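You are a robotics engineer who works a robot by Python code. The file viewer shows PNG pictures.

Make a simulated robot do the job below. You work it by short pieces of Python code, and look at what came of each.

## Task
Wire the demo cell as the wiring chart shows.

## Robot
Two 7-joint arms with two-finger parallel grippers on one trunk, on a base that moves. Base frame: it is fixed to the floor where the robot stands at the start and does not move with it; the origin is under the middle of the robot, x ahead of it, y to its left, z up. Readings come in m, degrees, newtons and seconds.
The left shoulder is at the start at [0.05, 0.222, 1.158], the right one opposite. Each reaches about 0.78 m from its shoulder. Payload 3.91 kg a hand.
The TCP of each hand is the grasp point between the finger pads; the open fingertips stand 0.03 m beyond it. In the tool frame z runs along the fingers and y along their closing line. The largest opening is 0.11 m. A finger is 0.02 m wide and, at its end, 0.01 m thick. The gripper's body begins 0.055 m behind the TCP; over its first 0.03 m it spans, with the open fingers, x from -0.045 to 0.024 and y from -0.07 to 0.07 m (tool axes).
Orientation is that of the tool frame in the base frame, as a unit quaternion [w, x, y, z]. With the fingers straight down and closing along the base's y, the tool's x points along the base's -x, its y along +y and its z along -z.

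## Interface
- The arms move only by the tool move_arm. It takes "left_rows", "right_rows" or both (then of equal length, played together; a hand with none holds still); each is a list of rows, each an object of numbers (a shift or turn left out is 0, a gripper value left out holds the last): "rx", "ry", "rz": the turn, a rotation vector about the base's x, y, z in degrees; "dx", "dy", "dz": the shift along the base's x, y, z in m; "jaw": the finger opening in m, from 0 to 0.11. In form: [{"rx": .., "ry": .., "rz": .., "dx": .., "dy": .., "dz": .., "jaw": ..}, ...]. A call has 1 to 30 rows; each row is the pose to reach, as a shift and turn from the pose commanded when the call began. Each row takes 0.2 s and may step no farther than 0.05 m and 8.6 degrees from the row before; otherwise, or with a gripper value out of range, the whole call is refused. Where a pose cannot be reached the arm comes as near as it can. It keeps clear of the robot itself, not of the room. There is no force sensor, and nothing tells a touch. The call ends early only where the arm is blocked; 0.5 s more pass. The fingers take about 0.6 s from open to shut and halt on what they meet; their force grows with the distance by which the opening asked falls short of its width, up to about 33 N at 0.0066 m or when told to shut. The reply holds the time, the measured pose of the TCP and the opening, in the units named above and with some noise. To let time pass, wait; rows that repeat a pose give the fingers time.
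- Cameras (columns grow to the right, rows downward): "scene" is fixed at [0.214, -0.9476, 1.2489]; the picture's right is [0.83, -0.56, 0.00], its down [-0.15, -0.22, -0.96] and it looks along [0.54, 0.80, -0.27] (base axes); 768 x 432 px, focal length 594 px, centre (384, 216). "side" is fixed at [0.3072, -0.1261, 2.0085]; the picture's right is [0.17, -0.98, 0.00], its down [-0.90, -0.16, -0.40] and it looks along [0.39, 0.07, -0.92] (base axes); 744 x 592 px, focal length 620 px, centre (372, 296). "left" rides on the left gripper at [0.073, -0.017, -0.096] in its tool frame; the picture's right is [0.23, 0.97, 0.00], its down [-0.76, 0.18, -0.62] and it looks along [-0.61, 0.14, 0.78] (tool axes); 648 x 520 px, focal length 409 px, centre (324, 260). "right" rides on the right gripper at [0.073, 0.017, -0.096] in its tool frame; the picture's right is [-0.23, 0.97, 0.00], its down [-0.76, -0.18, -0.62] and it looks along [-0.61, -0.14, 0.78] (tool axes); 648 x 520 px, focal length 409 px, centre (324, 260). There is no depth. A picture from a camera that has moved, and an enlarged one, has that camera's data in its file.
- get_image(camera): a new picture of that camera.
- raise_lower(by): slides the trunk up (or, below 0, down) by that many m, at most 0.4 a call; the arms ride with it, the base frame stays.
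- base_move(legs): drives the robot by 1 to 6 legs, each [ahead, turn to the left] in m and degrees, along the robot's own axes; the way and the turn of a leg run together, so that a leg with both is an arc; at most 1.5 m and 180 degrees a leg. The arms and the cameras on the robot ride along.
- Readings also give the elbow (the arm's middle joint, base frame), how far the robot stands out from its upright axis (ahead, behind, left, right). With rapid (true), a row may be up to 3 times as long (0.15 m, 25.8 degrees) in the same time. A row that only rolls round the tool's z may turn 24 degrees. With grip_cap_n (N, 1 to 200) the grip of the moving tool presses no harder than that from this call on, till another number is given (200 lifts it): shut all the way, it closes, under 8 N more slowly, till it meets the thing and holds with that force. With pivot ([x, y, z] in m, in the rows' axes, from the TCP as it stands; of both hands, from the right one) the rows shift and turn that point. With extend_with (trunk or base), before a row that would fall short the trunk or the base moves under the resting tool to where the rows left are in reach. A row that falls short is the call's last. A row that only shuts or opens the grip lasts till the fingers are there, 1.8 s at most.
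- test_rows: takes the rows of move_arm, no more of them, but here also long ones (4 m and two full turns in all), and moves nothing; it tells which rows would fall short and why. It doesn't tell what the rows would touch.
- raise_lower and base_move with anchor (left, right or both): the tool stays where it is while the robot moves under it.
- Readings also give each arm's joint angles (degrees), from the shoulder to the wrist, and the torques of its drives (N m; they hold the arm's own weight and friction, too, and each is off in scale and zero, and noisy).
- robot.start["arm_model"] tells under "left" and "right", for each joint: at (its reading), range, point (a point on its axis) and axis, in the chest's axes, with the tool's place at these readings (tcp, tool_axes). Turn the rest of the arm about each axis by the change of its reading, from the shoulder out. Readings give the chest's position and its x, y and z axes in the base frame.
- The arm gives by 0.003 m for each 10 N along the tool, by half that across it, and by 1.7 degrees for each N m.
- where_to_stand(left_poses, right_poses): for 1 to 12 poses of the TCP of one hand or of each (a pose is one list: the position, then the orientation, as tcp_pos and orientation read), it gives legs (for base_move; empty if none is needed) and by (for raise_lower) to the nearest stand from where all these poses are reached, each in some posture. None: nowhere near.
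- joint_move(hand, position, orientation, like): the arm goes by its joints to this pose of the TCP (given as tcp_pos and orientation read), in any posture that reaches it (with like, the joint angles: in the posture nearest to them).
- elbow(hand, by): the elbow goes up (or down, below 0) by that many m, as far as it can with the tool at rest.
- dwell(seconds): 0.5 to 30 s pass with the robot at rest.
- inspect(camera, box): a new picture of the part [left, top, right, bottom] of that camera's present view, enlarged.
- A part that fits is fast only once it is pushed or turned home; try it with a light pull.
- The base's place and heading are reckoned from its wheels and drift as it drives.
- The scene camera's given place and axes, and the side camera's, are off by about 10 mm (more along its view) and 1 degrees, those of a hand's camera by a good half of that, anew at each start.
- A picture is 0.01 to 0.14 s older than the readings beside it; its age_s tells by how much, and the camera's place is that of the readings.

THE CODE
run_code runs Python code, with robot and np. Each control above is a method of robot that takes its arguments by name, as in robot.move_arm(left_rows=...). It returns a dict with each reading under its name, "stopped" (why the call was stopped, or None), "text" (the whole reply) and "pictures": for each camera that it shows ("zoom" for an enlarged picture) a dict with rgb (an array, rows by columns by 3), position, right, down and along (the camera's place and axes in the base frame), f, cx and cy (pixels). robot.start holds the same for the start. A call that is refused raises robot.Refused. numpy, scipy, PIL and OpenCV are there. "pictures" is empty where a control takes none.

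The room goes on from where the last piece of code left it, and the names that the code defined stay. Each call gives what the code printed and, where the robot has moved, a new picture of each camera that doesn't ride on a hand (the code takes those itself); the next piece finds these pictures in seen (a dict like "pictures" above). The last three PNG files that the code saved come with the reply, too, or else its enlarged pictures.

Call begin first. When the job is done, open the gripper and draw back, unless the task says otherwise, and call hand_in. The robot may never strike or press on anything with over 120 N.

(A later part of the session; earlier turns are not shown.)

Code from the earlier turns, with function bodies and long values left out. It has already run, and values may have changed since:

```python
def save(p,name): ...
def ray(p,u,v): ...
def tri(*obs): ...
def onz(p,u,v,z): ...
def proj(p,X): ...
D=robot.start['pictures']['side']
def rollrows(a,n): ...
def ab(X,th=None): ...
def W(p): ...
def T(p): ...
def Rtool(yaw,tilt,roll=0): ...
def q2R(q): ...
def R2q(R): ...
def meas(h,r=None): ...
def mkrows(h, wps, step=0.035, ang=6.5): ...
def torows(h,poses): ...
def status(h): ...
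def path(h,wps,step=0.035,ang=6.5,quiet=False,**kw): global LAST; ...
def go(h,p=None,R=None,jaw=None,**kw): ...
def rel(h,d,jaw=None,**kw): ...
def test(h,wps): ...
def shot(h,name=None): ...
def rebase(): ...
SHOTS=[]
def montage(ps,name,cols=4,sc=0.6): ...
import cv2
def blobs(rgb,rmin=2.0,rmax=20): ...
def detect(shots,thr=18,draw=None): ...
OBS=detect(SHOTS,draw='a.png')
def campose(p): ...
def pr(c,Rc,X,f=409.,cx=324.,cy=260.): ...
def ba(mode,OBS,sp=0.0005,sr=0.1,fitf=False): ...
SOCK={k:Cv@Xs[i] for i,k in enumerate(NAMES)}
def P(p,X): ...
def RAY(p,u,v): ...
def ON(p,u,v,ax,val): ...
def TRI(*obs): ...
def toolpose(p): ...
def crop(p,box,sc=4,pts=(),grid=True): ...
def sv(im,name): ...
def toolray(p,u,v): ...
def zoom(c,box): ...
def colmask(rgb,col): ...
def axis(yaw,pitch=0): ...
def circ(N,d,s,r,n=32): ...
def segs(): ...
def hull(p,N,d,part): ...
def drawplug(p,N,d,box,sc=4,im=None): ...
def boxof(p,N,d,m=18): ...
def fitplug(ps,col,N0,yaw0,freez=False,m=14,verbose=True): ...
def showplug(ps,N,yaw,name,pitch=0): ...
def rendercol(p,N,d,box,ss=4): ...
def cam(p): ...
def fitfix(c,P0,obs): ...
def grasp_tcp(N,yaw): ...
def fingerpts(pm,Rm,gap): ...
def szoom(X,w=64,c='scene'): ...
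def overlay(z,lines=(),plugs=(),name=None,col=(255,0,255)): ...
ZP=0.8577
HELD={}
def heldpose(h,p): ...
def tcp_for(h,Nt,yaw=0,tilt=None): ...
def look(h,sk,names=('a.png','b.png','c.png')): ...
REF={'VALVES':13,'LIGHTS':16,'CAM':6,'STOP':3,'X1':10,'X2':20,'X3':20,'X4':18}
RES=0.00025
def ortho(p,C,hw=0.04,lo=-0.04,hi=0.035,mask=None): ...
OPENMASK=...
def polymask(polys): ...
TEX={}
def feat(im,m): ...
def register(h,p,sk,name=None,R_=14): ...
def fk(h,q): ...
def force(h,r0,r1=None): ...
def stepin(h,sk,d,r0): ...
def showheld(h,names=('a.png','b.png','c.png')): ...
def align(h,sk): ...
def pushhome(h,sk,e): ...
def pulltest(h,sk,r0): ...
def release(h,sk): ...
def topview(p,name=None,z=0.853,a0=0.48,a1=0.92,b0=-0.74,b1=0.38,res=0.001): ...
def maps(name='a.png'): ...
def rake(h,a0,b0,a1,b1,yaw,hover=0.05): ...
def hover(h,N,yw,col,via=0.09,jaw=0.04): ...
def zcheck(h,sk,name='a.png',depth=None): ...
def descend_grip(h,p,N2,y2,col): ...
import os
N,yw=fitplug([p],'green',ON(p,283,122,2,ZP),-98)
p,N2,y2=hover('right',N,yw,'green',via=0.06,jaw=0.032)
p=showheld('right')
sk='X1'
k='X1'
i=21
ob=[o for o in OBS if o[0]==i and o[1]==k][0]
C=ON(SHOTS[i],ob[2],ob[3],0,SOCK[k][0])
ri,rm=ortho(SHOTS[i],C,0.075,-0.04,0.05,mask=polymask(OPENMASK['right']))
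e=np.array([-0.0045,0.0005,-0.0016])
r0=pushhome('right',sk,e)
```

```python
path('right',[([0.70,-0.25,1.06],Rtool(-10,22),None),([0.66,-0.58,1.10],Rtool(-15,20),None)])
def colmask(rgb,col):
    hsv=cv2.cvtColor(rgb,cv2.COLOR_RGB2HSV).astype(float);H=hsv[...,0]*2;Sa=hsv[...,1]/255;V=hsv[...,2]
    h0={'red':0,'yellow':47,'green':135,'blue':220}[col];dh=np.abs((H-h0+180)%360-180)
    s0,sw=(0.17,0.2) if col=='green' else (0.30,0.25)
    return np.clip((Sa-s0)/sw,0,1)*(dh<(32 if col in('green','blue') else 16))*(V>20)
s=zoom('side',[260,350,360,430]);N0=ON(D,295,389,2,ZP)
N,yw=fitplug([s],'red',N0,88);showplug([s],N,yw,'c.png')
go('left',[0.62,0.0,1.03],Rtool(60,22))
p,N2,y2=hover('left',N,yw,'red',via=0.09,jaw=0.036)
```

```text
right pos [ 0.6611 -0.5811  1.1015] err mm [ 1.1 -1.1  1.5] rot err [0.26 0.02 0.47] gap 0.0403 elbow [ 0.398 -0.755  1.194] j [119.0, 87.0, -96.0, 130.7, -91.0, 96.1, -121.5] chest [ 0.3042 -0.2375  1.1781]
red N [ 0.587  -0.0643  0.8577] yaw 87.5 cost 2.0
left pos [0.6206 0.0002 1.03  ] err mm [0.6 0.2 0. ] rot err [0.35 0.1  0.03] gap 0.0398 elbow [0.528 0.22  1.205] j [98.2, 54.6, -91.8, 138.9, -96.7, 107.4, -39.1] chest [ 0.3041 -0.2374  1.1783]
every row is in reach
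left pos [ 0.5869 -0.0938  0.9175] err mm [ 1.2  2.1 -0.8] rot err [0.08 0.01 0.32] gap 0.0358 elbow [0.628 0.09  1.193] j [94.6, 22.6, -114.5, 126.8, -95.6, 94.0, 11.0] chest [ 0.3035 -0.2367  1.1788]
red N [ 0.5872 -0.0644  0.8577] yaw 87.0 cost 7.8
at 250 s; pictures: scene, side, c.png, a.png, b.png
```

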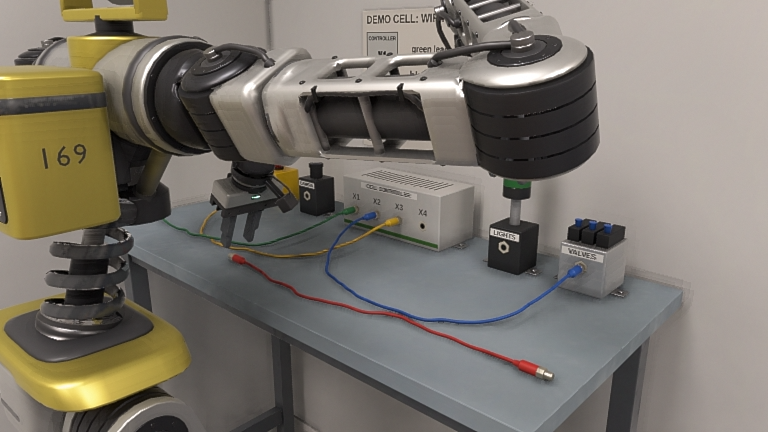

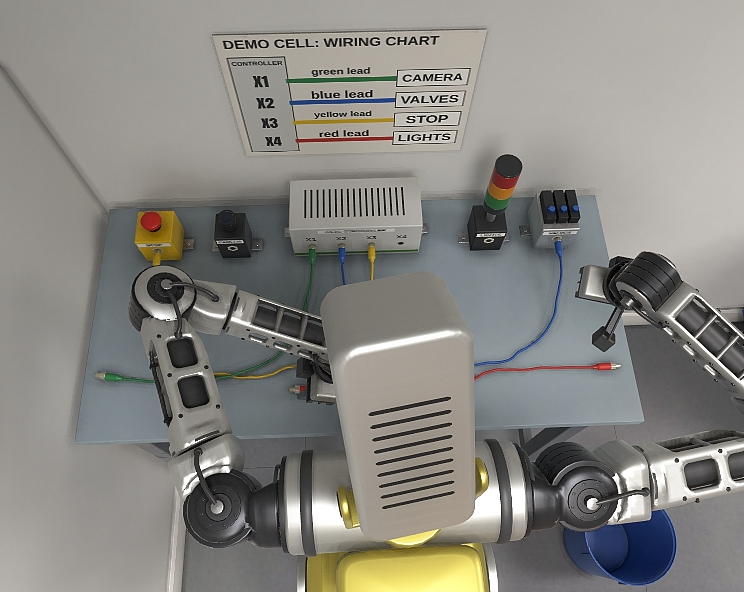

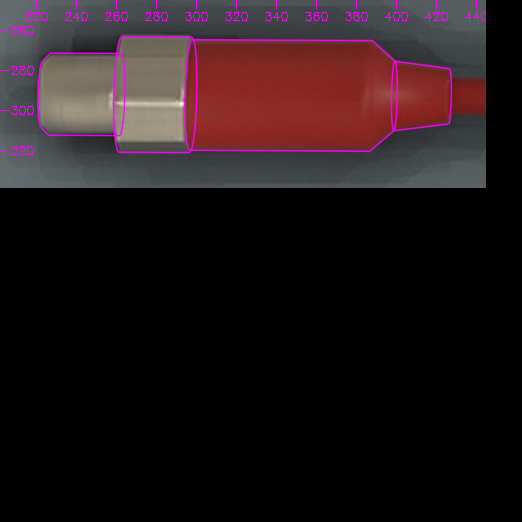

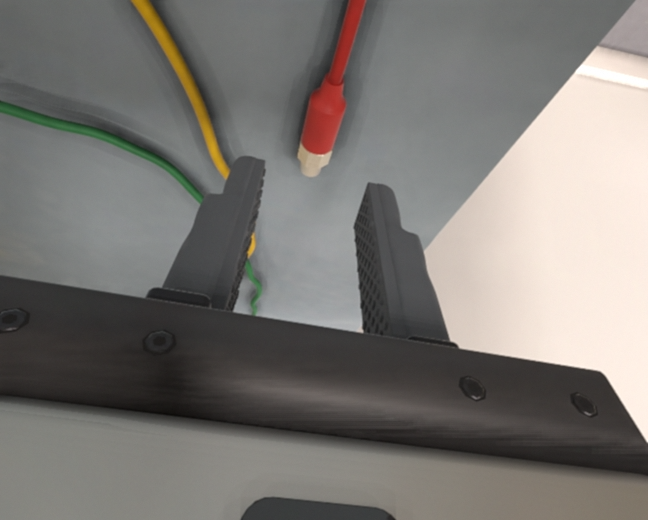

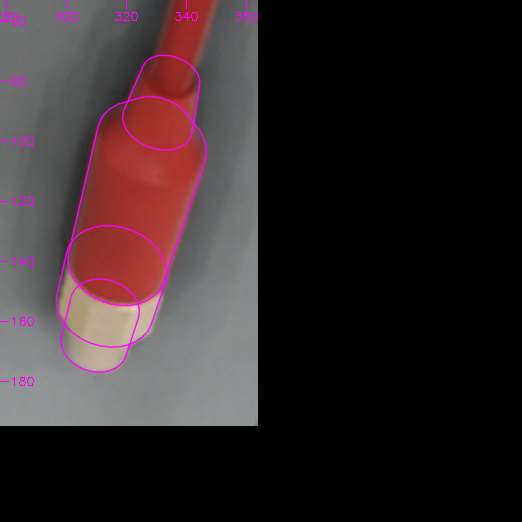

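```python
descend_grip('left',p,N2,y2,'red')
rel('left',[0.003,-0.005,0.05],step=0.012)
p=showheld('left',('x.png','a.png','b.png'));os.remove('x.png')
sk='X4'
wps=[tcp_for('left',[0.66,-0.095,0.94],70),tcp_for('left',[0.74,-0.15,0.96],45),tcp_for('left',[0.79,-0.23,0.95],18),tcp_for('left',[0.81,-0.28,0.92],0),tcp_for('left',SOCK[sk]+[-0.04,0,0]),tcp_for('left',SOCK[sk]+[0.01,0,0])]
test('left',wps)
path('left',[w+(None,) for w in wps[:2]],step=0.018,ang=4.5)
save(zoom('scene',[170,170,620,423]),'c.png')
```

```text
left pos [ 0.5867 -0.098   0.8832] err mm [ 0.8 -0.1 -0.8] rot err [ 0.14 -0.09  0.21] gap 0.0358 elbow [0.634 0.078 1.174] j [92.0, 20.3, -118.3, 124.1, -99.5, 90.9, 11.4] chest [ 0.3042 -0.2373  1.1752]
F [-0.2  0.   0.4] tcp-G [ 0.3905 -1.7123 -0.3525]
left pos [ 0.5868 -0.0979  0.8832] err mm [ 0.9 -0.  -0.8] rot err [ 0.14 -0.09  0.21] gap 0.0123 elbow [0.634 0.078 1.174] j [92.0, 20.3, -118.4, 124.2, -99.6, 90.9, 11.4] chest [ 0.3042 -0.2373  1.1752]
z reads [0.8829 0.8832 0.8828 0.8832 0.8828 0.8832]
red N [ 0.5878 -0.0651  0.8568] yaw 87.0 cost 6.9
held (array([-0.0184,  0.    ,  0.0375]), array([-0.9049,  0.    ,  0.4257]))
left pos [ 0.5875 -0.1042  0.9345] err mm [-1.4 -1.3  0.5] rot err [ 0.03 -0.18  0.27] gap 0.0123 elbow [0.63  0.082 1.207] j [97.7, 21.7, -112.3, 126.9, -91.6, 94.9, 10.3] chest [ 0.3042 -0.2373  1.1752]
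every row is in reach
left pos [ 0.7163 -0.1719  0.9855] err mm [-0.7  1.1 -0.7] rot err [-0.16 -0.11 -0.17] gap 0.0123 elbow [0.635 0.045 1.243] j [103.1, 14.2, -107.8, 107.7, -99.7, 90.2, -43.5] chest [ 0.3045 -0.2377  1.1817]
at 256 s; pictures: scene, side, a.png, b.png, c.png
```

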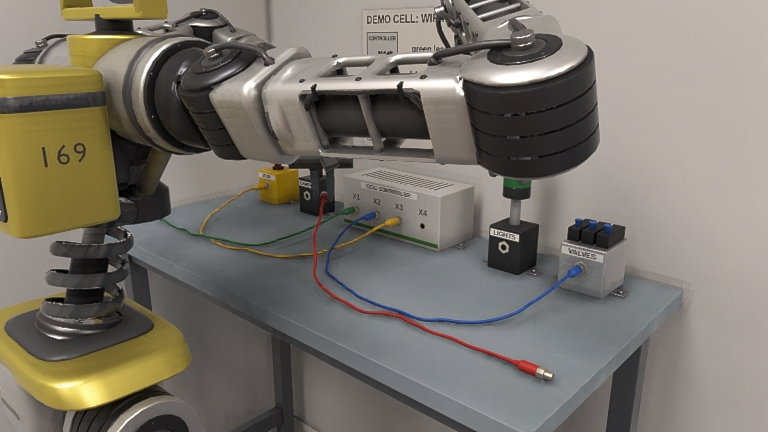

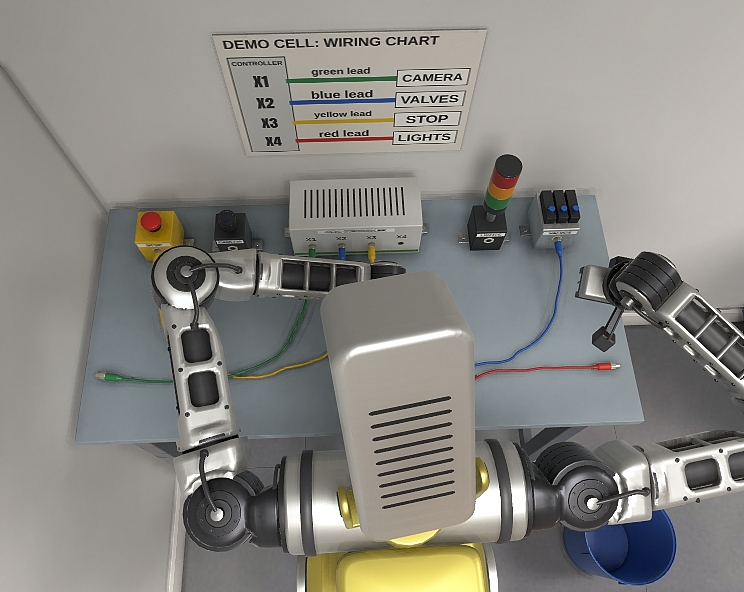

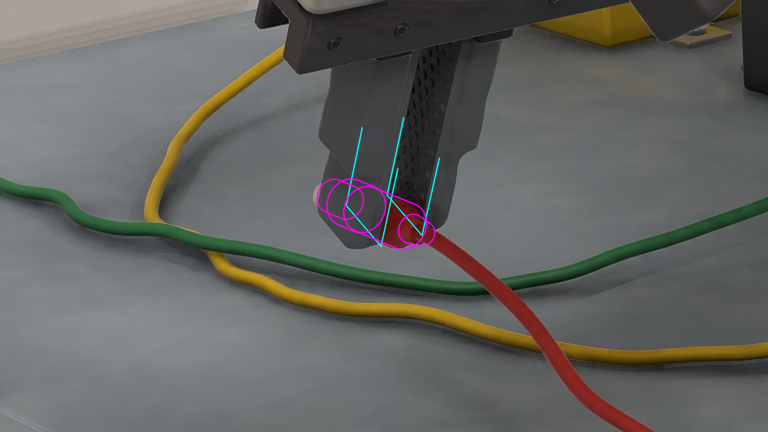

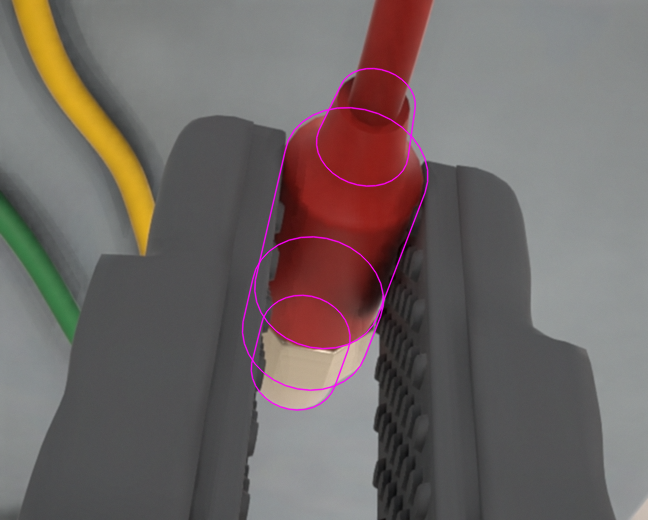

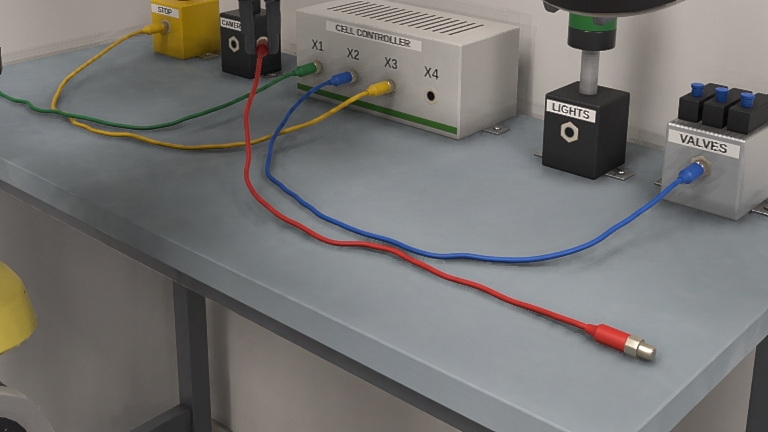

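```python
path('left',[w+(None,) for w in wps[2:5]]+[tcp_for('left',SOCK[sk]+[-0.026,0,0])+(None,)],step=0.018,ang=4.5)
hw,hi,ri,rm=TEX['X4'];rm=rm.copy();rm[:,int((0.075+0.036)/RES):]=0;rm[int((0.05-0.012)/RES):,:int((0.075-0.03)/RES)]=0;TEX['X4']=(hw,hi,ri,rm)
e=register('left',shot('left'),sk)
rel('left',[-0.006-e[0],-e[1],-e[2]*0.8],step=0.004,quiet=True)
e=zcheck('left',sk,'a.png')
register('left',shot('left'),sk,'b.png')
save(zoom('scene',[170,170,620,423]),'c.png')
```

```text
left pos [ 0.8148 -0.2794  0.9197] err mm [-0.3  0.2 -1.3] rot err [0.13 0.02 0.36] gap 0.0123 elbow [ 0.648 -0.02   1.189] j [92.7, 0.9, -110.8, 79.3, -109.8, 66.2, -94.2] chest [ 0.3046 -0.2376  1.1817]
ncc 0.97 off [ 0.   -0.49 -0.72] nut-socket [-26.43   0.31  -0.79] tip [-16.43   0.35  -0.81]
ncc 0.98 off [0.   1.03 0.48] nut-socket [-16.28   0.16   0.41] tip [-6.28  0.22  0.39]
px per mm 14.841663949034412
ncc 0.98 off [0.   1.03 0.48] nut-socket [-16.28   0.16   0.41] tip [-6.28  0.22  0.39]
at 260 s; pictures: scene, side, a.png, b.png, c.png
```

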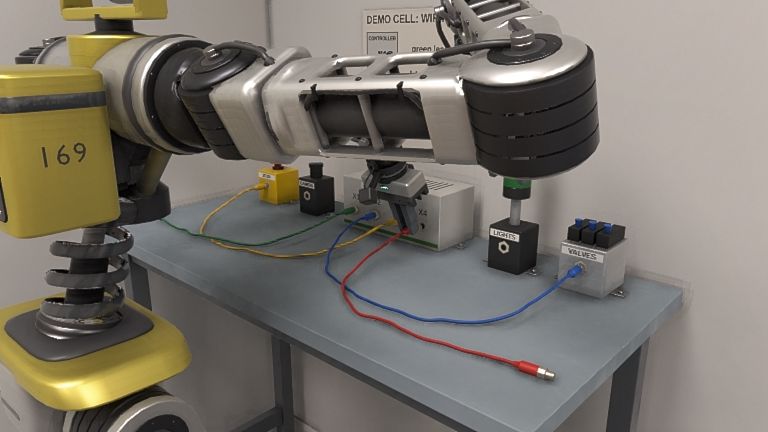

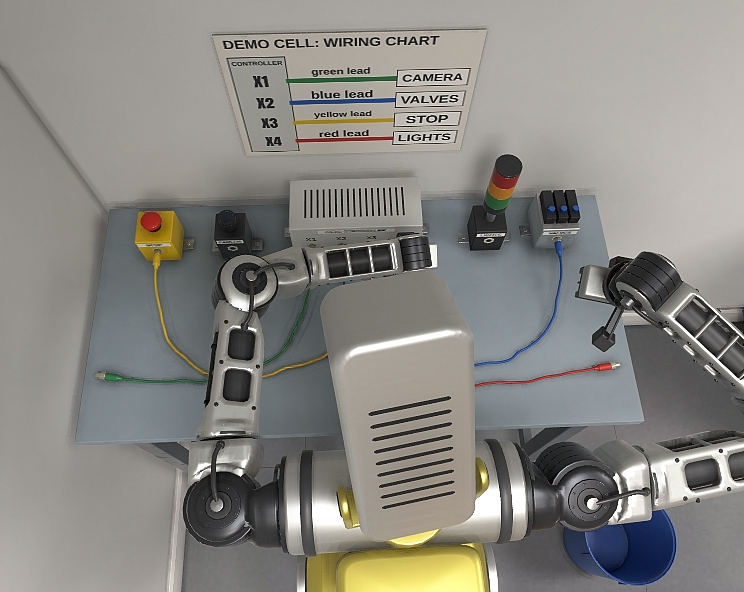

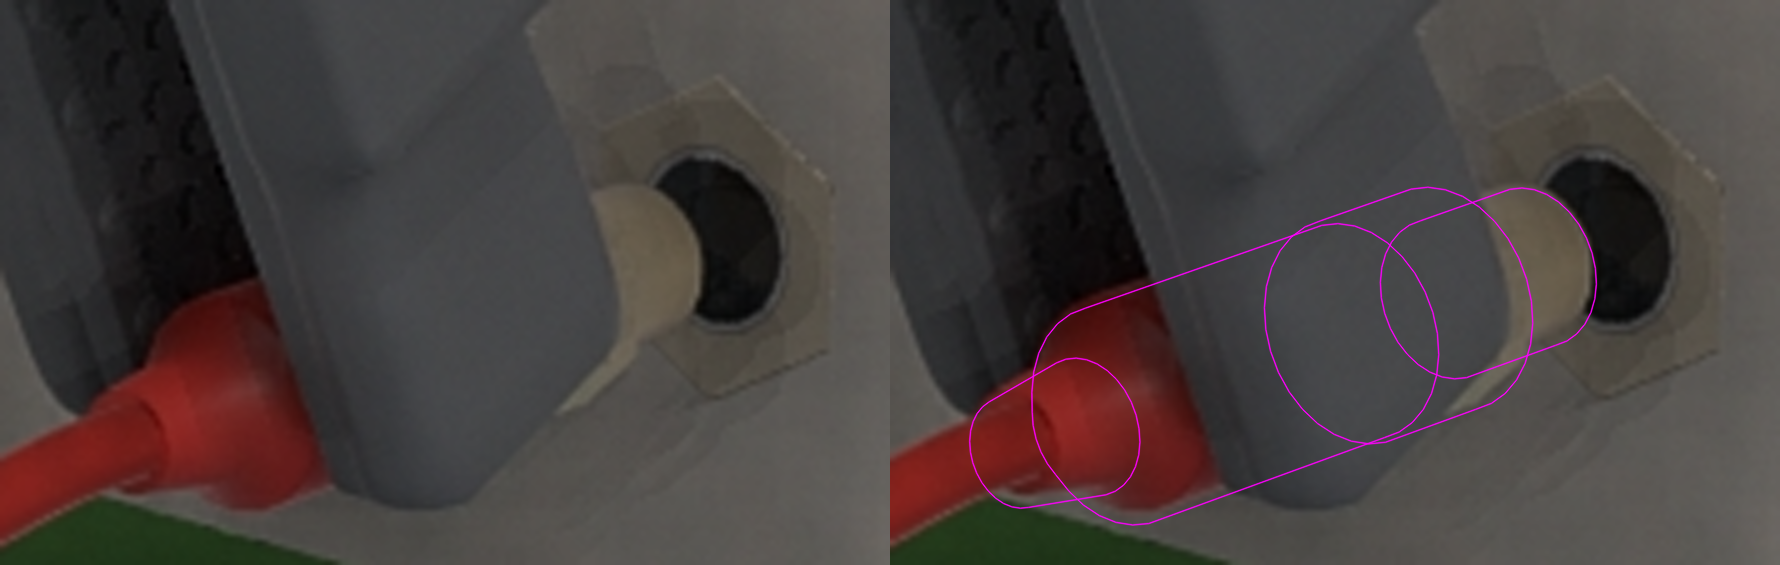

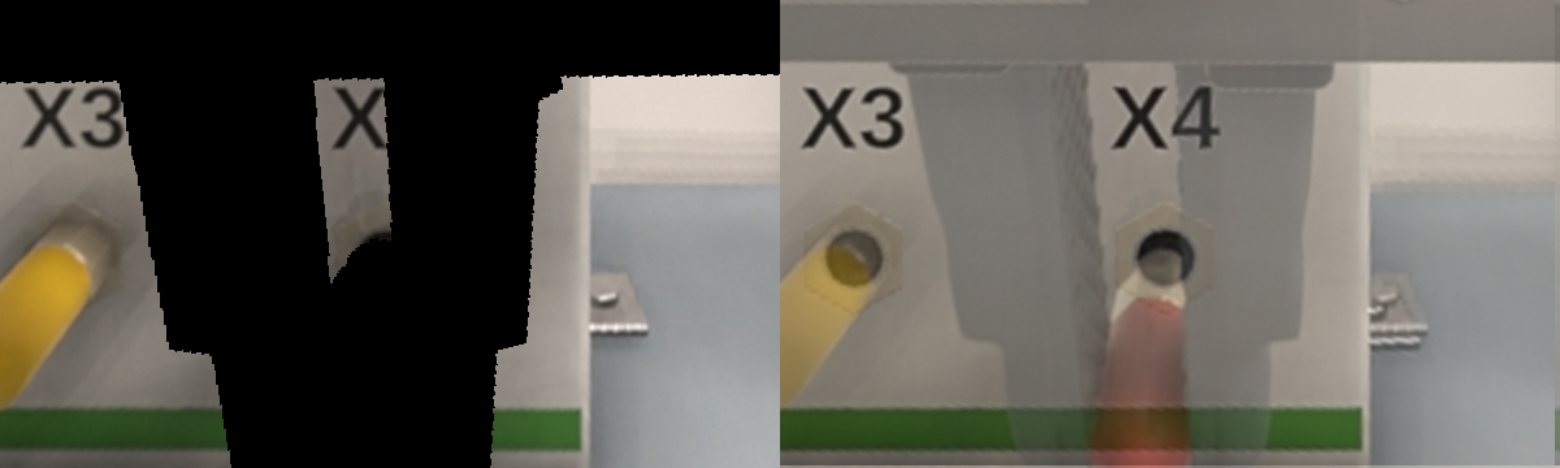

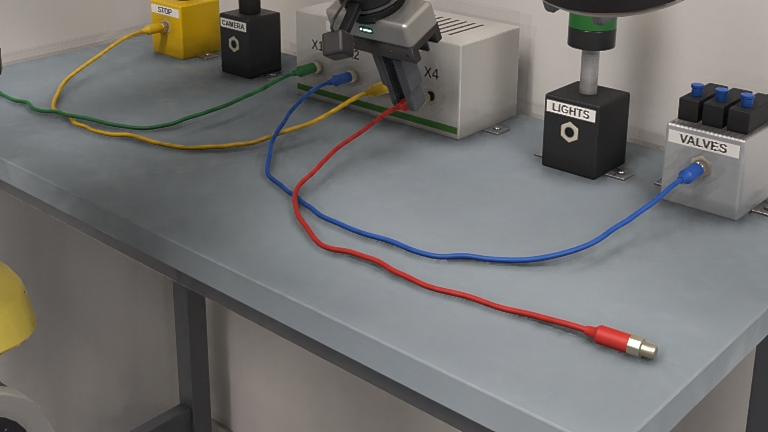

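```python
rel('left',[0.002,-0.0001,-0.0002],quiet=True);e=register('left',shot('left'),sk)
r0=pushhome('left',sk,e)
if r0 is not None and pulltest('left',sk,r0): release('left',sk)
else: zcheck('left',sk)
```

```text
ncc 0.97 off [0.   0.83 0.82] nut-socket [-14.18  -0.62  -0.57] tip [-4.18 -0.55 -0.58]
cmd nut -10.6 give [-0.8  1.2  0.9] rot [-0.01 -0.2   0.3 ] F [ 0.5 -0.3 -0.8] gap 0.0123 ncc 0.97 off [0.   1.32 0.7 ] nut-socket [-11.05   0.34   0.88] tip [-1.05  0.39  0.88]
cmd nut -7.6 give [-0.9 -0.3  0.9] rot [0.06 0.08 0.35] F [ 3.5 -0.3 -1.2] gap 0.0123 ncc 0.97 off [0. 0. 1.] nut-socket [-8.37  0.12  0.25] tip [1.63 0.18 0.2 ]
cmd nut -4.6 give [-2.1  0.4  0.6] rot [-0.01  0.06  0.38] F [ 6.5 -1.2 -4. ] gap 0.0123 ncc 0.96 off [0.   0.63 1.3 ] nut-socket [-7.13 -0.1   0.47] tip [ 2.86 -0.03  0.43]
cmd nut -1.6 give [-4.8  0.2  0.4] rot [0.09 0.25 0.3 ] F [ 9.  -1.5 -3.5] gap 0.0123 ncc 0.94 off [ 0.   -0.12  0.22] nut-socket [-6.63 -0.27  0.72] tip [ 3.37 -0.22  0.64]
cmd nut 0.4 give [-4.7  0.6  1.1] rot [0.12 0.47 0.39] F [11.9 -2.3 -4.1] gap 0.0123 ncc 0.96 off [0.   0.95 0.98] nut-socket [-5.25 -0.09  0.54] tip [ 4.75 -0.02  0.42]
cmd nut 2.4 give [-6.  -0.5 -0.8] rot [0.13 0.57 0.31] F [15.2 -3.1 -5.6] gap 0.0123 ncc 0.96 off [ 0.    0.26 -0.15] nut-socket [-4.2   0.17  0.23] tip [5.8  0.22 0.09]
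cmd nut 4.4 give [-5.1 -0.2 -0.1] rot [0.2  0.46 0.44] F [12.  -3.3 -4.5] gap 0.0123 ncc 0.94 off [ 0.   -0.24 -0.16] nut-socket [-1.28 -0.22  0.64] tip [ 8.72 -0.14  0.52]
cmd nut 6.4 give [-6.7  0.5  0.5] rot [0.18 0.56 0.42] F [13.9 -2.9 -2.9] gap 0.0123 ncc 0.95 off [0.   0.81 1.15] nut-socket [-0.65  0.03  0.38] tip [9.35 0.1  0.24]
cmd nut 8.4 give [-8.8  0.2  0.5] rot [0.26 0.82 0.38] F [18.1 -3.3 -4.3] gap 0.0123 ncc 0.94 off [0.   0.21 0.65] nut-socket [-1.07 -0.15  0.59] tip [ 8.93 -0.08  0.41]
cmd nut 1.0 give [-1.6  0.7  0.7] rot [0.05 0.06 0.29] F [ 3.7  0.4 -1.2] gap 0.0123 ncc 0.94 off [0.   0.85 2.08] nut-socket [-0.78 -0.01  0.42] tip [9.21 0.04 0.37]
cmd nut -0.5 give [-0.4  0.1  0.1] rot [-0.16 -0.1   0.14] F [ 0.   1.2 -0.9] gap 0.0123 ncc 0.94 off [ 0.   -0.46  0.87] nut-socket [-1.05 -0.07  0.56] tip [ 8.95 -0.05  0.55]
cmd nut -2.0 give [ 1.7  0.2 -0.8] rot [-0.08 -0.33  0.24] F [-1.5  0.9 -3. ] gap 0.0123 ncc 0.94 off [ 0.   -0.76  0.06] nut-socket [ 0.35  0.46 -0.15] tip [10.35  0.5  -0.12]
cmd nut -3.5 give [ 2.6  0.9 -0.1] rot [-0.04 -0.41  0.25] F [-5.3  2.1 -0. ] gap 0.0123 ncc 0.95 off [0.   1.57 0.67] nut-socket [-0.58  0.15  0.24] tip [9.42 0.2  0.28]
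cmd nut 2.0 give [-2.2  0.2 -0.1] rot [ 0.04 -0.04  0.34] F [ 4.4 -0.3 -2.2] gap 0.0123 ncc 0.93 off [0.   0.01 0.39] nut-socket [ 0.26  0.44 -0.05] tip [10.26  0.5  -0.08]
holds True
left pos [ 0.753  -0.2802  1.0067] err mm [-0.1 -0.5 -0. ] rot err [ 0.12 -0.1   0.36] gap 0.0404 elbow [ 0.639 -0.002  1.249] j [103.3, 5.0, -104.2, 96.9, -103.9, 76.2, -85.9] chest [ 0.3039 -0.2375  1.1806]
at 271 s; pictures: scene, side, a.png, b.png
```

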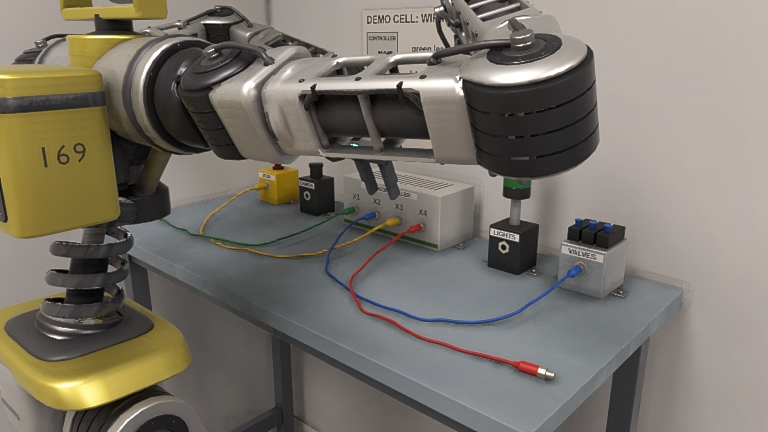

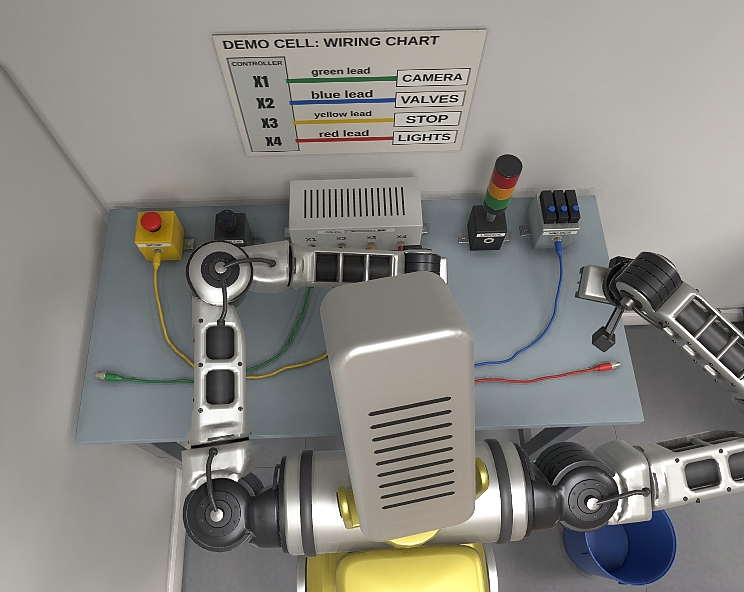

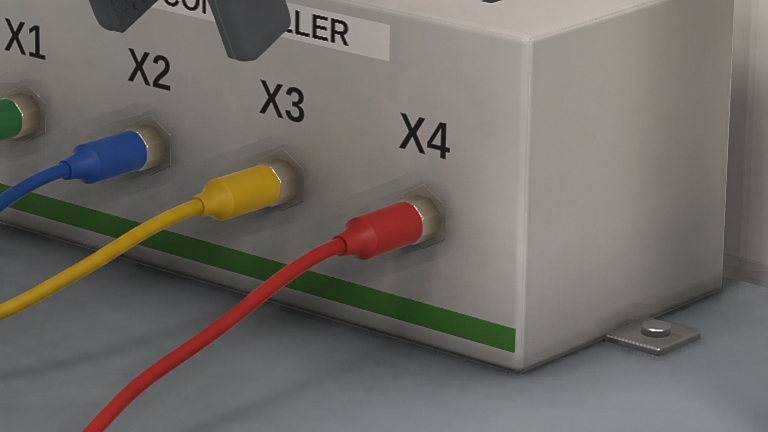

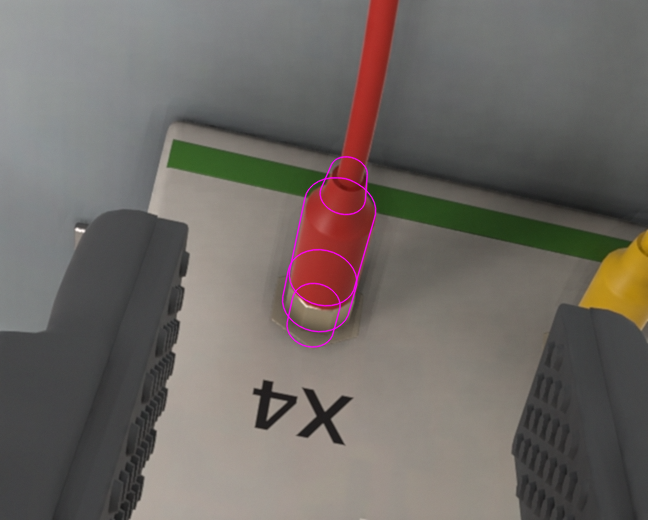

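```python
s=zoom('side',[60,335,170,420]);N0=ON(D,100,375,2,ZP)
N,yw=fitplug([s],'green',N0,78);showplug([s],N,yw,'c.png')
path('left',[([0.70,-0.15,1.05],Rtool(10,22),None),([0.66,0.15,1.03],Rtool(55,22),None)])
p,N2,y2=hover('left',N,yw,'green',via=0.09,jaw=0.036)
```

```text
green N [0.6272 0.3037 0.8577] yaw 80.4 cost 2.4
left pos [0.6603 0.1511 1.0255] err mm [ 0.3  1.1 -4.5] rot err [0.04 0.16 0.14] gap 0.0404 elbow [0.402 0.279 1.196] j [114.3, 82.1, -110.5, 128.0, -106.9, 94.3, -81.8] chest [ 0.3037 -0.2368  1.1799]
every row is in reach
left pos [0.6218 0.2727 0.9171] err mm [-0.1  0.2 -1.2] rot err [0.22 0.26 0.23] gap 0.036 elbow [0.346 0.284 1.164] j [100.2, 93.2, -117.1, 116.4, -122.8, 82.5, -71.5] chest [ 0.3033 -0.2375  1.1758]
green N [0.6256 0.3019 0.8577] yaw 80.3 cost 25.4
at 276 s; pictures: scene, side, c.png, a.png, b.png
```

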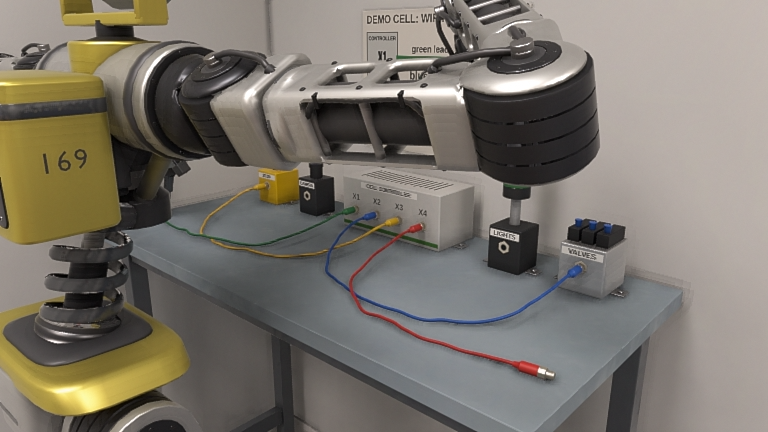

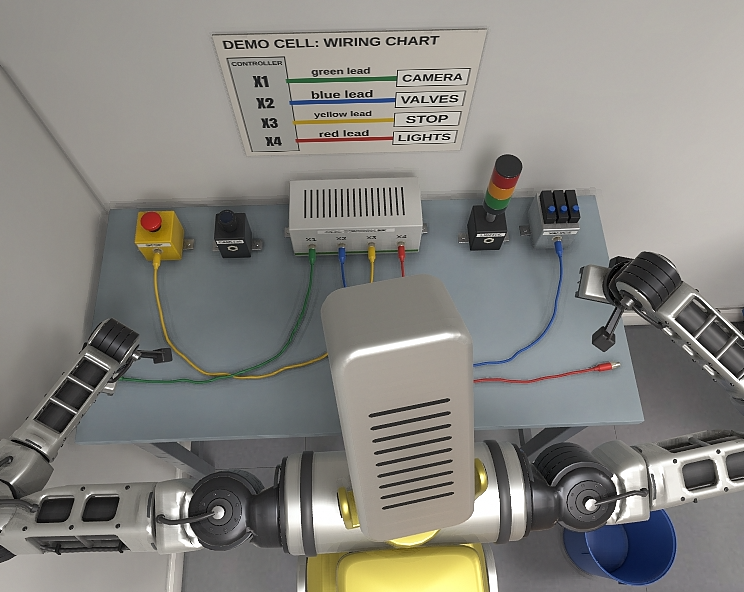

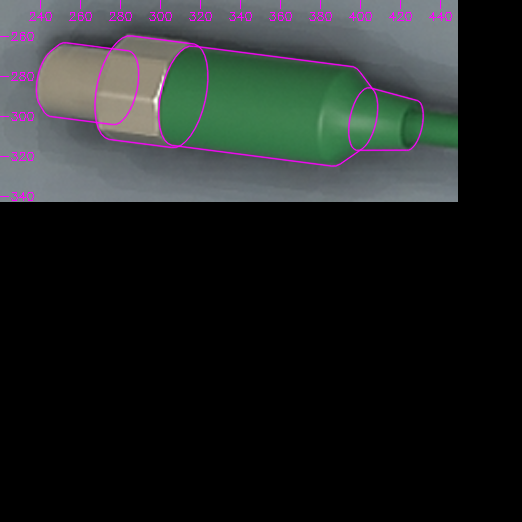

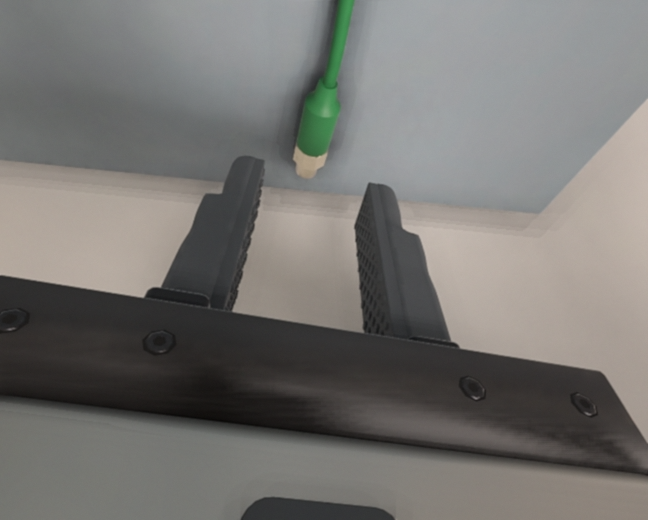

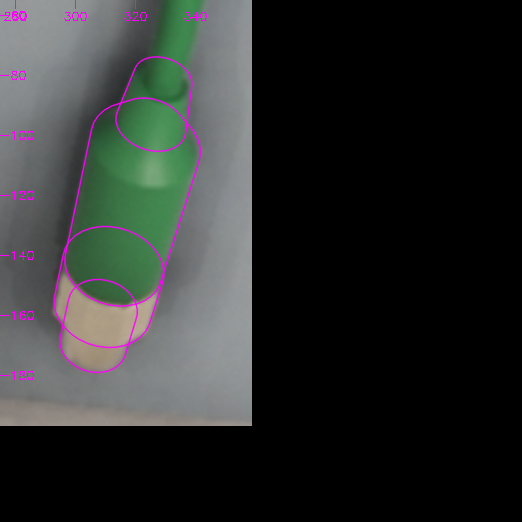

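```python
descend_grip('left',p,N2,y2,'green')
rel('left',[0.003,-0.008,0.05],step=0.012)
p=showheld('left',('x.png','y.png','b.png'));os.remove('x.png');os.remove('y.png')
sk='CAM'
wps=[tcp_for('left',[0.69,0.26,0.94],60),tcp_for('left',[0.77,0.17,0.95],30),tcp_for('left',[0.815,0.08,0.925],5),tcp_for('left',SOCK[sk]+[-0.04,0,0]),tcp_for('left',SOCK[sk]+[-0.026,0,0])]
test('left',wps)
path('left',[w+(None,) for w in wps],step=0.018,ang=4.5)
e=register('left',shot('left'),sk)
rel('left',[-0.006-e[0],-e[1],-e[2]*0.8],step=0.004,quiet=True)
e=zcheck('left',sk,'a.png')
register('left',shot('left'),sk,'c.png')
```

```text
left pos [0.6235 0.2706 0.8827] err mm [ 0.2 -0.6 -1.6] rot err [0.06 0.29 0.3 ] gap 0.036 elbow [0.358 0.285 1.164] j [95.9, 90.1, -120.0, 113.9, -125.2, 76.6, -67.3] chest [ 0.3034 -0.2373  1.1758]
F [ 0.8  0.9 -2. ] tcp-G [2.2383 0.1059 1.3175]
left pos [0.6239 0.27   0.8829] err mm [ 0.6 -1.2 -1.4] rot err [-0.01  0.    0.15] gap 0.0126 elbow [0.36  0.284 1.164] j [95.9, 90.2, -119.8, 114.0, -125.1, 76.5, -67.3] chest [ 0.3034 -0.2374  1.1758]
z reads [0.8846 0.8827 0.8829 0.8829 0.8836 0.8829]
green N [0.6279 0.3028 0.8582] yaw 80.0 cost 34.7
held (array([-0.018 ,  0.    ,  0.0377]), array([-0.9045,  0.    ,  0.4265]))
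left pos [0.6276 0.2642 0.9337] err mm [ 1.3  1.1 -0.6] rot err [-0.01  0.    0.15] gap 0.0126 elbow [0.349 0.282 1.169] j [99.5, 92.4, -113.3, 117.5, -121.0, 85.5, -71.3] chest [ 0.3034 -0.2373  1.1758]
every row is in reach
left pos [0.8151 0.0602 0.9212] err mm [-0.2 -0.2 -0.1] rot err [-0.11 -0.18  0.31] gap 0.0126 elbow [0.52  0.233 1.179] j [89.8, 57.9, -106.8, 101.1, -113.6, 56.0, -128.5] chest [ 0.3037 -0.2362  1.1821]
ncc 0.92 off [ 0.   -0.91  1.11] nut-socket [-26.24  -0.23  -0.04] tip [-16.24  -0.18  -0.08]
ncc 0.92 off [ 0.   -0.22  0.12] nut-socket [-16.89  -0.03  -0.25] tip [-6.89  0.02 -0.27]
px per mm 15.179326496363226
ncc 0.92 off [ 0.   -0.22  0.12] nut-socket [-16.89  -0.03  -0.25] tip [-6.89  0.02 -0.27]
at 287 s; pictures: scene, side, b.png, a.png, c.png
```

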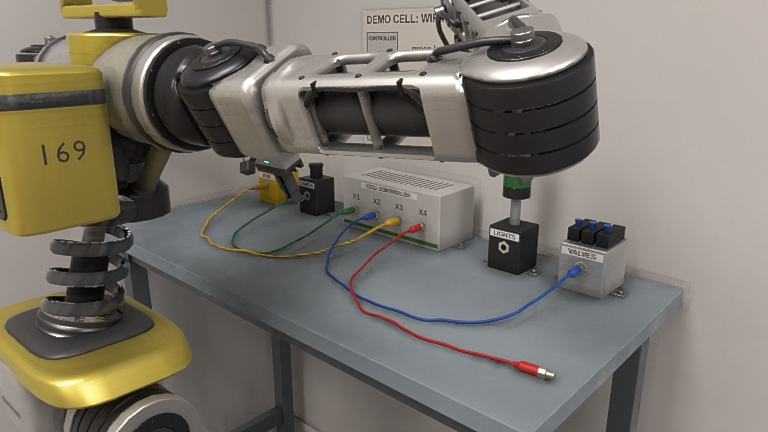

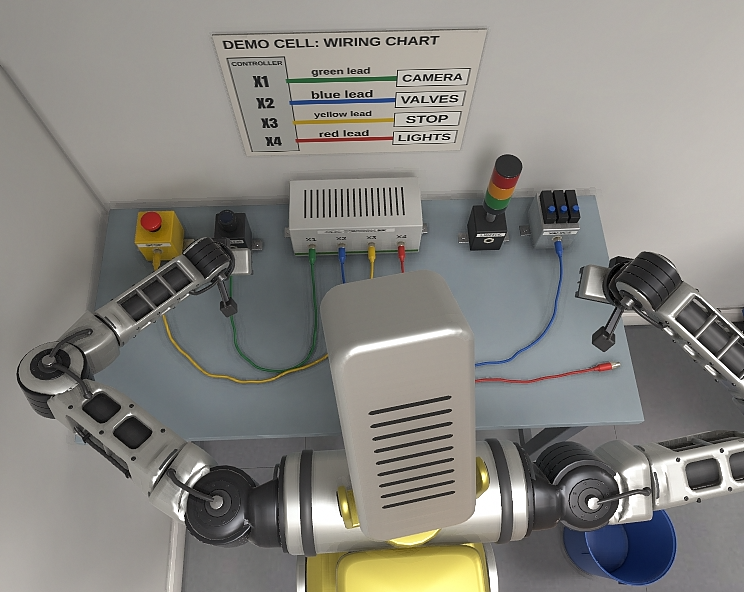

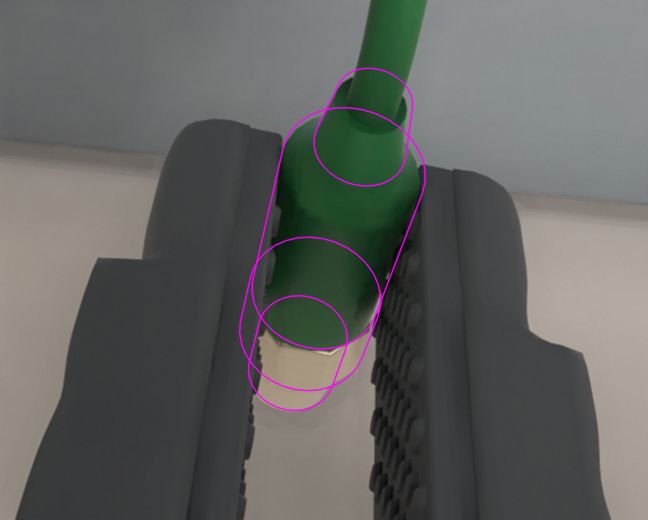

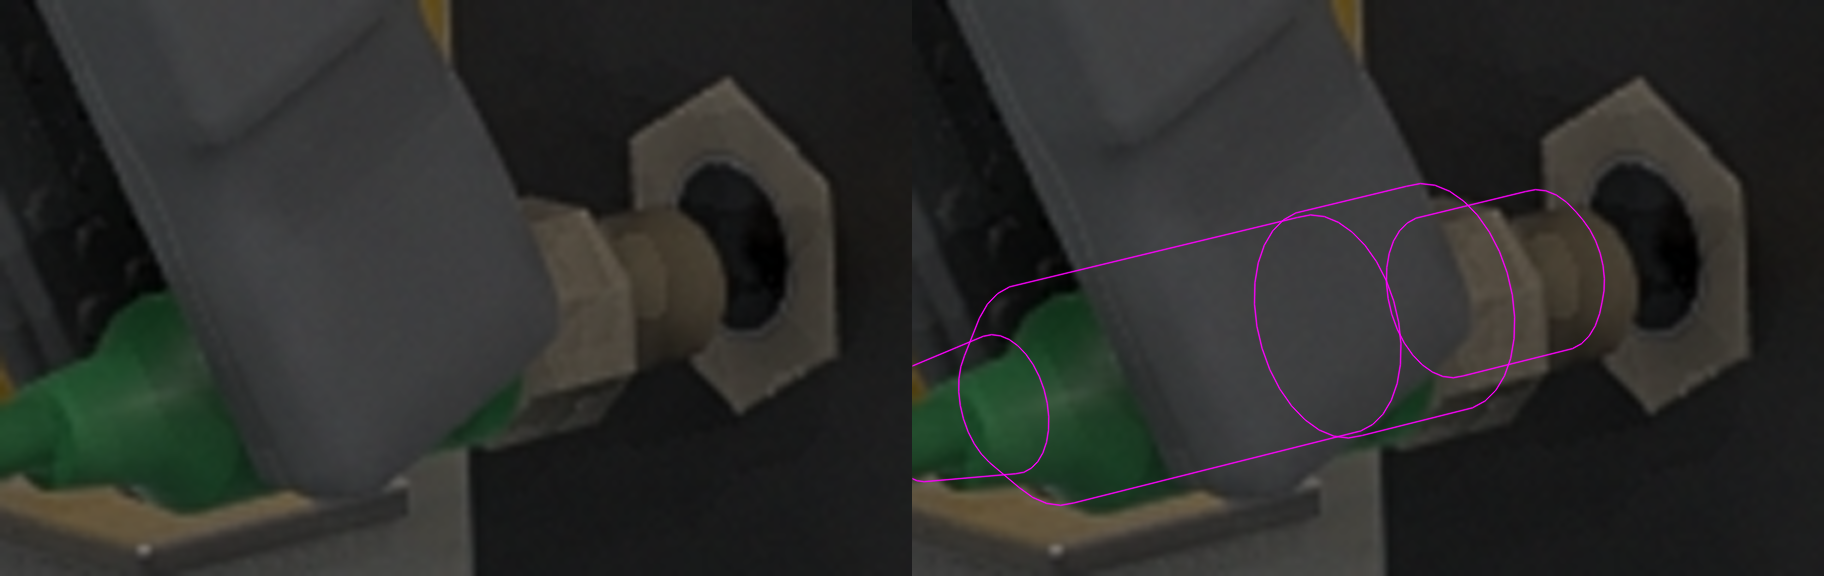

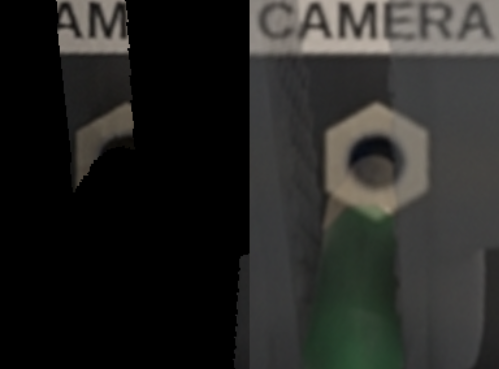

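```python
HELD['left']=(HELD['left'][0]+[-0.0012,0,0.0017],HELD['left'][1])
rel('left',[0.0005,0,0.0013],quiet=True)
e=zcheck('left',sk,'a.png')
```

```text
ncc 0.92 off [ 0.    0.99 -0.91] nut-socket [-13.86   0.19   0.02] tip [-3.86  0.25 -0.  ]
px per mm 15.179326496363226
at 287 s; pictures: scene, side, a.png
```

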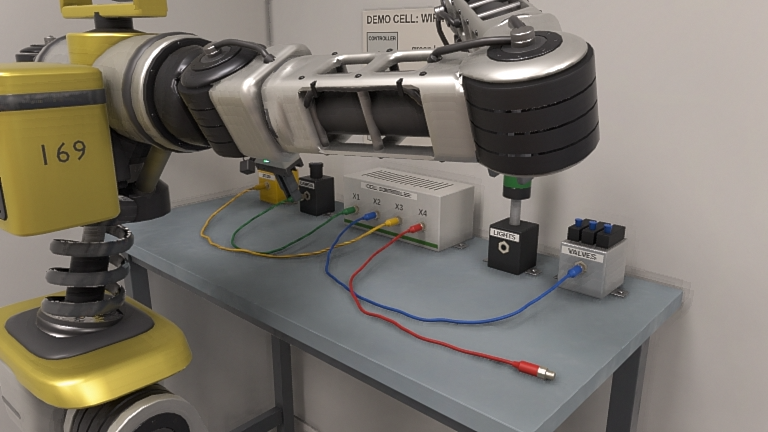

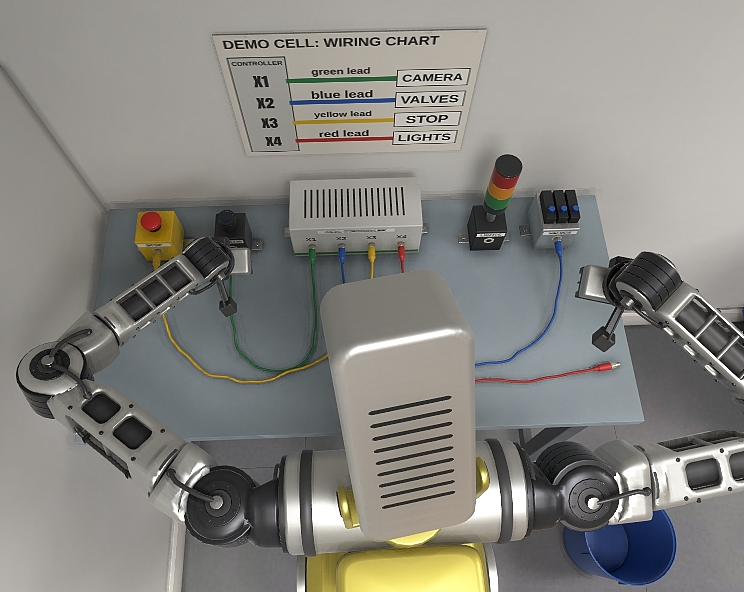

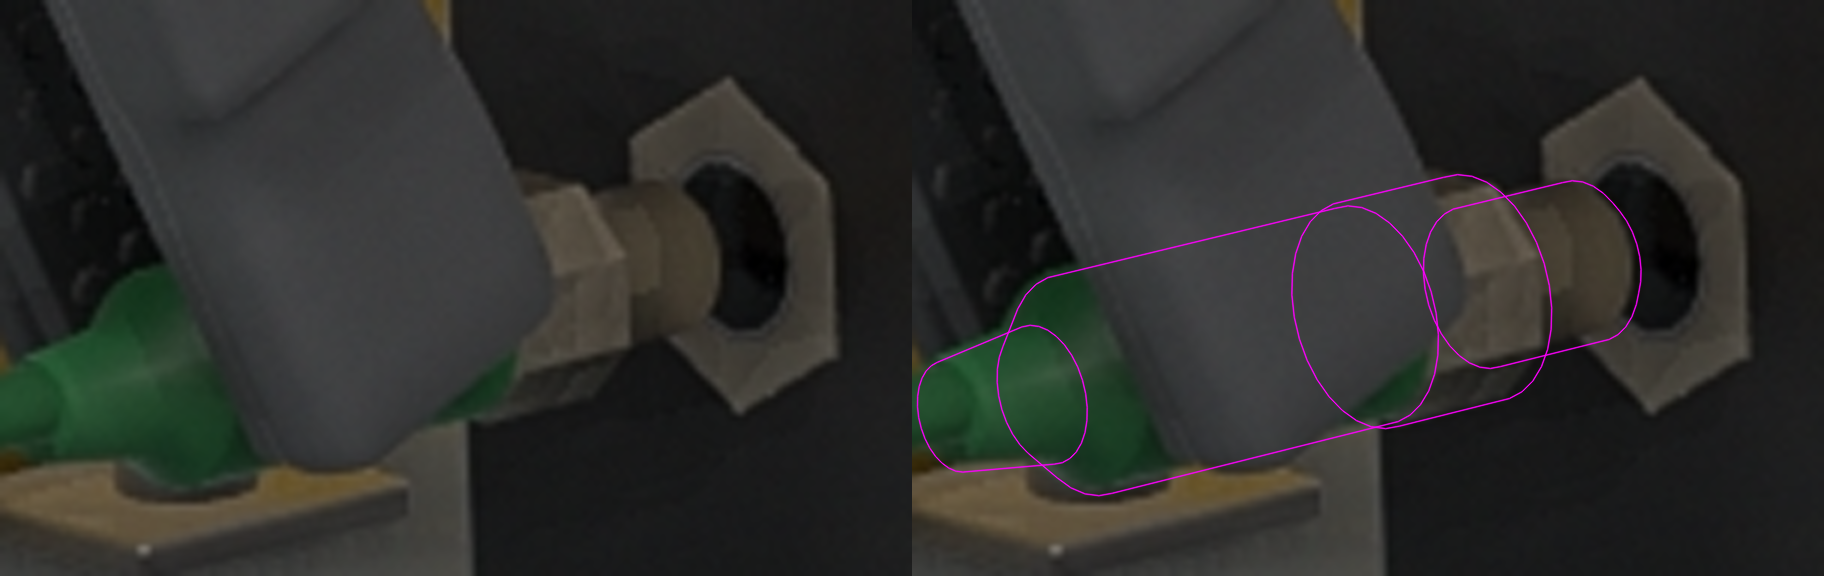

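```python
r0=pushhome('left',sk,e)
if r0 is not None and pulltest('left',sk,r0): release('left',sk)
else: zcheck('left',sk)
```

```text
cmd nut -10.5 give [1.2 0.1 0.7] rot [-0.16 -0.16  0.39] F [ 1.6 -0.1 -1.7] gap 0.0126 ncc 0.86 off [ 0.   -0.23  1.15] nut-socket [-9.12  0.32 -0.34] tip [ 0.88  0.39 -0.35]
cmd nut -7.5 give [-0.  -0.7 -1.6] rot [-0.14 -0.02  0.32] F [ 3.3 -1.1 -1.3] gap 0.0126 ncc 0.92 off [ 0.   -0.02 -0.31] nut-socket [-7.44  0.06 -0.82] tip [ 2.56  0.12 -0.86]
cmd nut -4.5 give [-2.3 -0.6 -0.7] rot [-0.11  0.17  0.34] F [ 6.1 -0.6 -1.8] gap 0.0126 ncc 0.92 off [ 0.   -0.75 -0.21] nut-socket [-7.51 -0.07 -0.18] tip [ 2.49 -0.01 -0.25]
cmd nut -1.5 give [-4.   0.5 -0.3] rot [-0.14  0.25  0.37] F [ 7.9 -0.6 -2.3] gap 0.0126 ncc 0.92 off [0.   1.23 0.04] nut-socket [-5.79 -0.05 -0.22] tip [ 4.21  0.02 -0.3 ]
cmd nut 0.5 give [-4.2  0.3  0. ] rot [-0.16  0.46  0.21] F [10.4  0.3 -2.6] gap 0.0126 ncc 0.84 off [0.   0.15 1.13] nut-socket [-3.81  0.14 -0.75] tip [ 6.19  0.17 -0.87]
cmd nut 2.5 give [-5.9 -0.3  0.8] rot [-0.17  0.69  0.26] F [13.4  0.7 -3. ] gap 0.0126 ncc 0.81 off [ 0.   -0.36  1.58] nut-socket [-3.81  0.07 -0.25] tip [ 6.19  0.12 -0.42]
cmd nut 4.5 give [-4.5  0.1 -0.9] rot [-0.17  0.6   0.32] F [12.9  0.6 -3.7] gap 0.0126 ncc 0.92 off [ 0.    1.23 -0.82] nut-socket [-0.01  0.09 -0.61] tip [ 9.99  0.14 -0.76]
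cmd nut 6.5 give [-5.7  0.5 -0.7] rot [-0.1   0.72  0.35] F [13.9 -0.3 -3.2] gap 0.0126 ncc 0.92 off [ 0.    0.41 -1.41] nut-socket [ 0.31  0.08 -0.5 ] tip [10.31  0.14 -0.67]
cmd nut 8.5 give [-7.3  0.1 -0.2] rot [-0.01  0.72  0.38] F [16.6 -0.7 -3.6] gap 0.0126 ncc 0.93 off [ 0.   -0.29 -0.22] nut-socket [ 0.83  0.15 -0.67] tip [10.83  0.22 -0.84]
cmd nut 10.5 give [-9.1  0.9  0.4] rot [0.03 1.11 0.36] F [21.9 -0.8 -4.5] gap 0.0126 ncc 0.90 off [0.   1.32 0.42] nut-socket [ 0.9   0.16 -0.65] tip [10.9   0.22 -0.89]
cmd nut 1.0 give [-0.1  0.9  0. ] rot [0.17 0.17 0.01] F [ 4.5 -1.1 -1.7] gap 0.0126 ncc 0.84 off [0.   0.98 0.98] nut-socket [ 0.85  0.18 -0.67] tip [10.85  0.18 -0.74]
cmd nut -0.5 give [ 1.6  0.7 -0.7] rot [ 0.14 -0.02  0.17] F [ 0.6 -1.6 -0.8] gap 0.0126 ncc 0.92 off [0.   0.6  0.06] nut-socket [ 1.34  0.23 -0.99] tip [11.34  0.26 -1.02]
cmd nut -2.0 give [ 2.6 -0.3 -1.4] rot [ 0.18 -0.21 -0.06] F [-2.6 -1.7 -0.4] gap 0.0126 ncc 0.93 off [ 0.   -0.42  0.01] nut-socket [ 0.97  0.19 -0.86] tip [10.97  0.18 -0.86]
cmd nut -3.5 give [ 3.8 -0.3 -1.7] rot [ 0.16 -0.5   0.03] F [-5.8 -1.8  0.3] gap 0.0126 ncc 0.92 off [ 0.   -0.35 -0.42] nut-socket [ 0.6   0.15 -0.72] tip [10.6   0.15 -0.68]
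cmd nut 2.0 give [-0.9  0.4 -1.2] rot [ 0.08 -0.03  0.03] F [ 2.  -1.6 -1.3] gap 0.0126 ncc 0.89 off [0.   0.88 0.41] nut-socket [ 1.77  0.27 -1.15] tip [11.77  0.27 -1.19]
holds True
left pos [0.7518 0.0587 1.007 ] err mm [ 0.3 -1.7 -0.7] rot err [ 0.18 -0.21  0.02] gap 0.0404 elbow [0.463 0.261 1.198] j [98.7, 69.6, -100.8, 119.3, -108.5, 70.0, -127.7] chest [ 0.3046 -0.2381  1.1832]
at 298 s; pictures: scene, side, a.png, b.png
```

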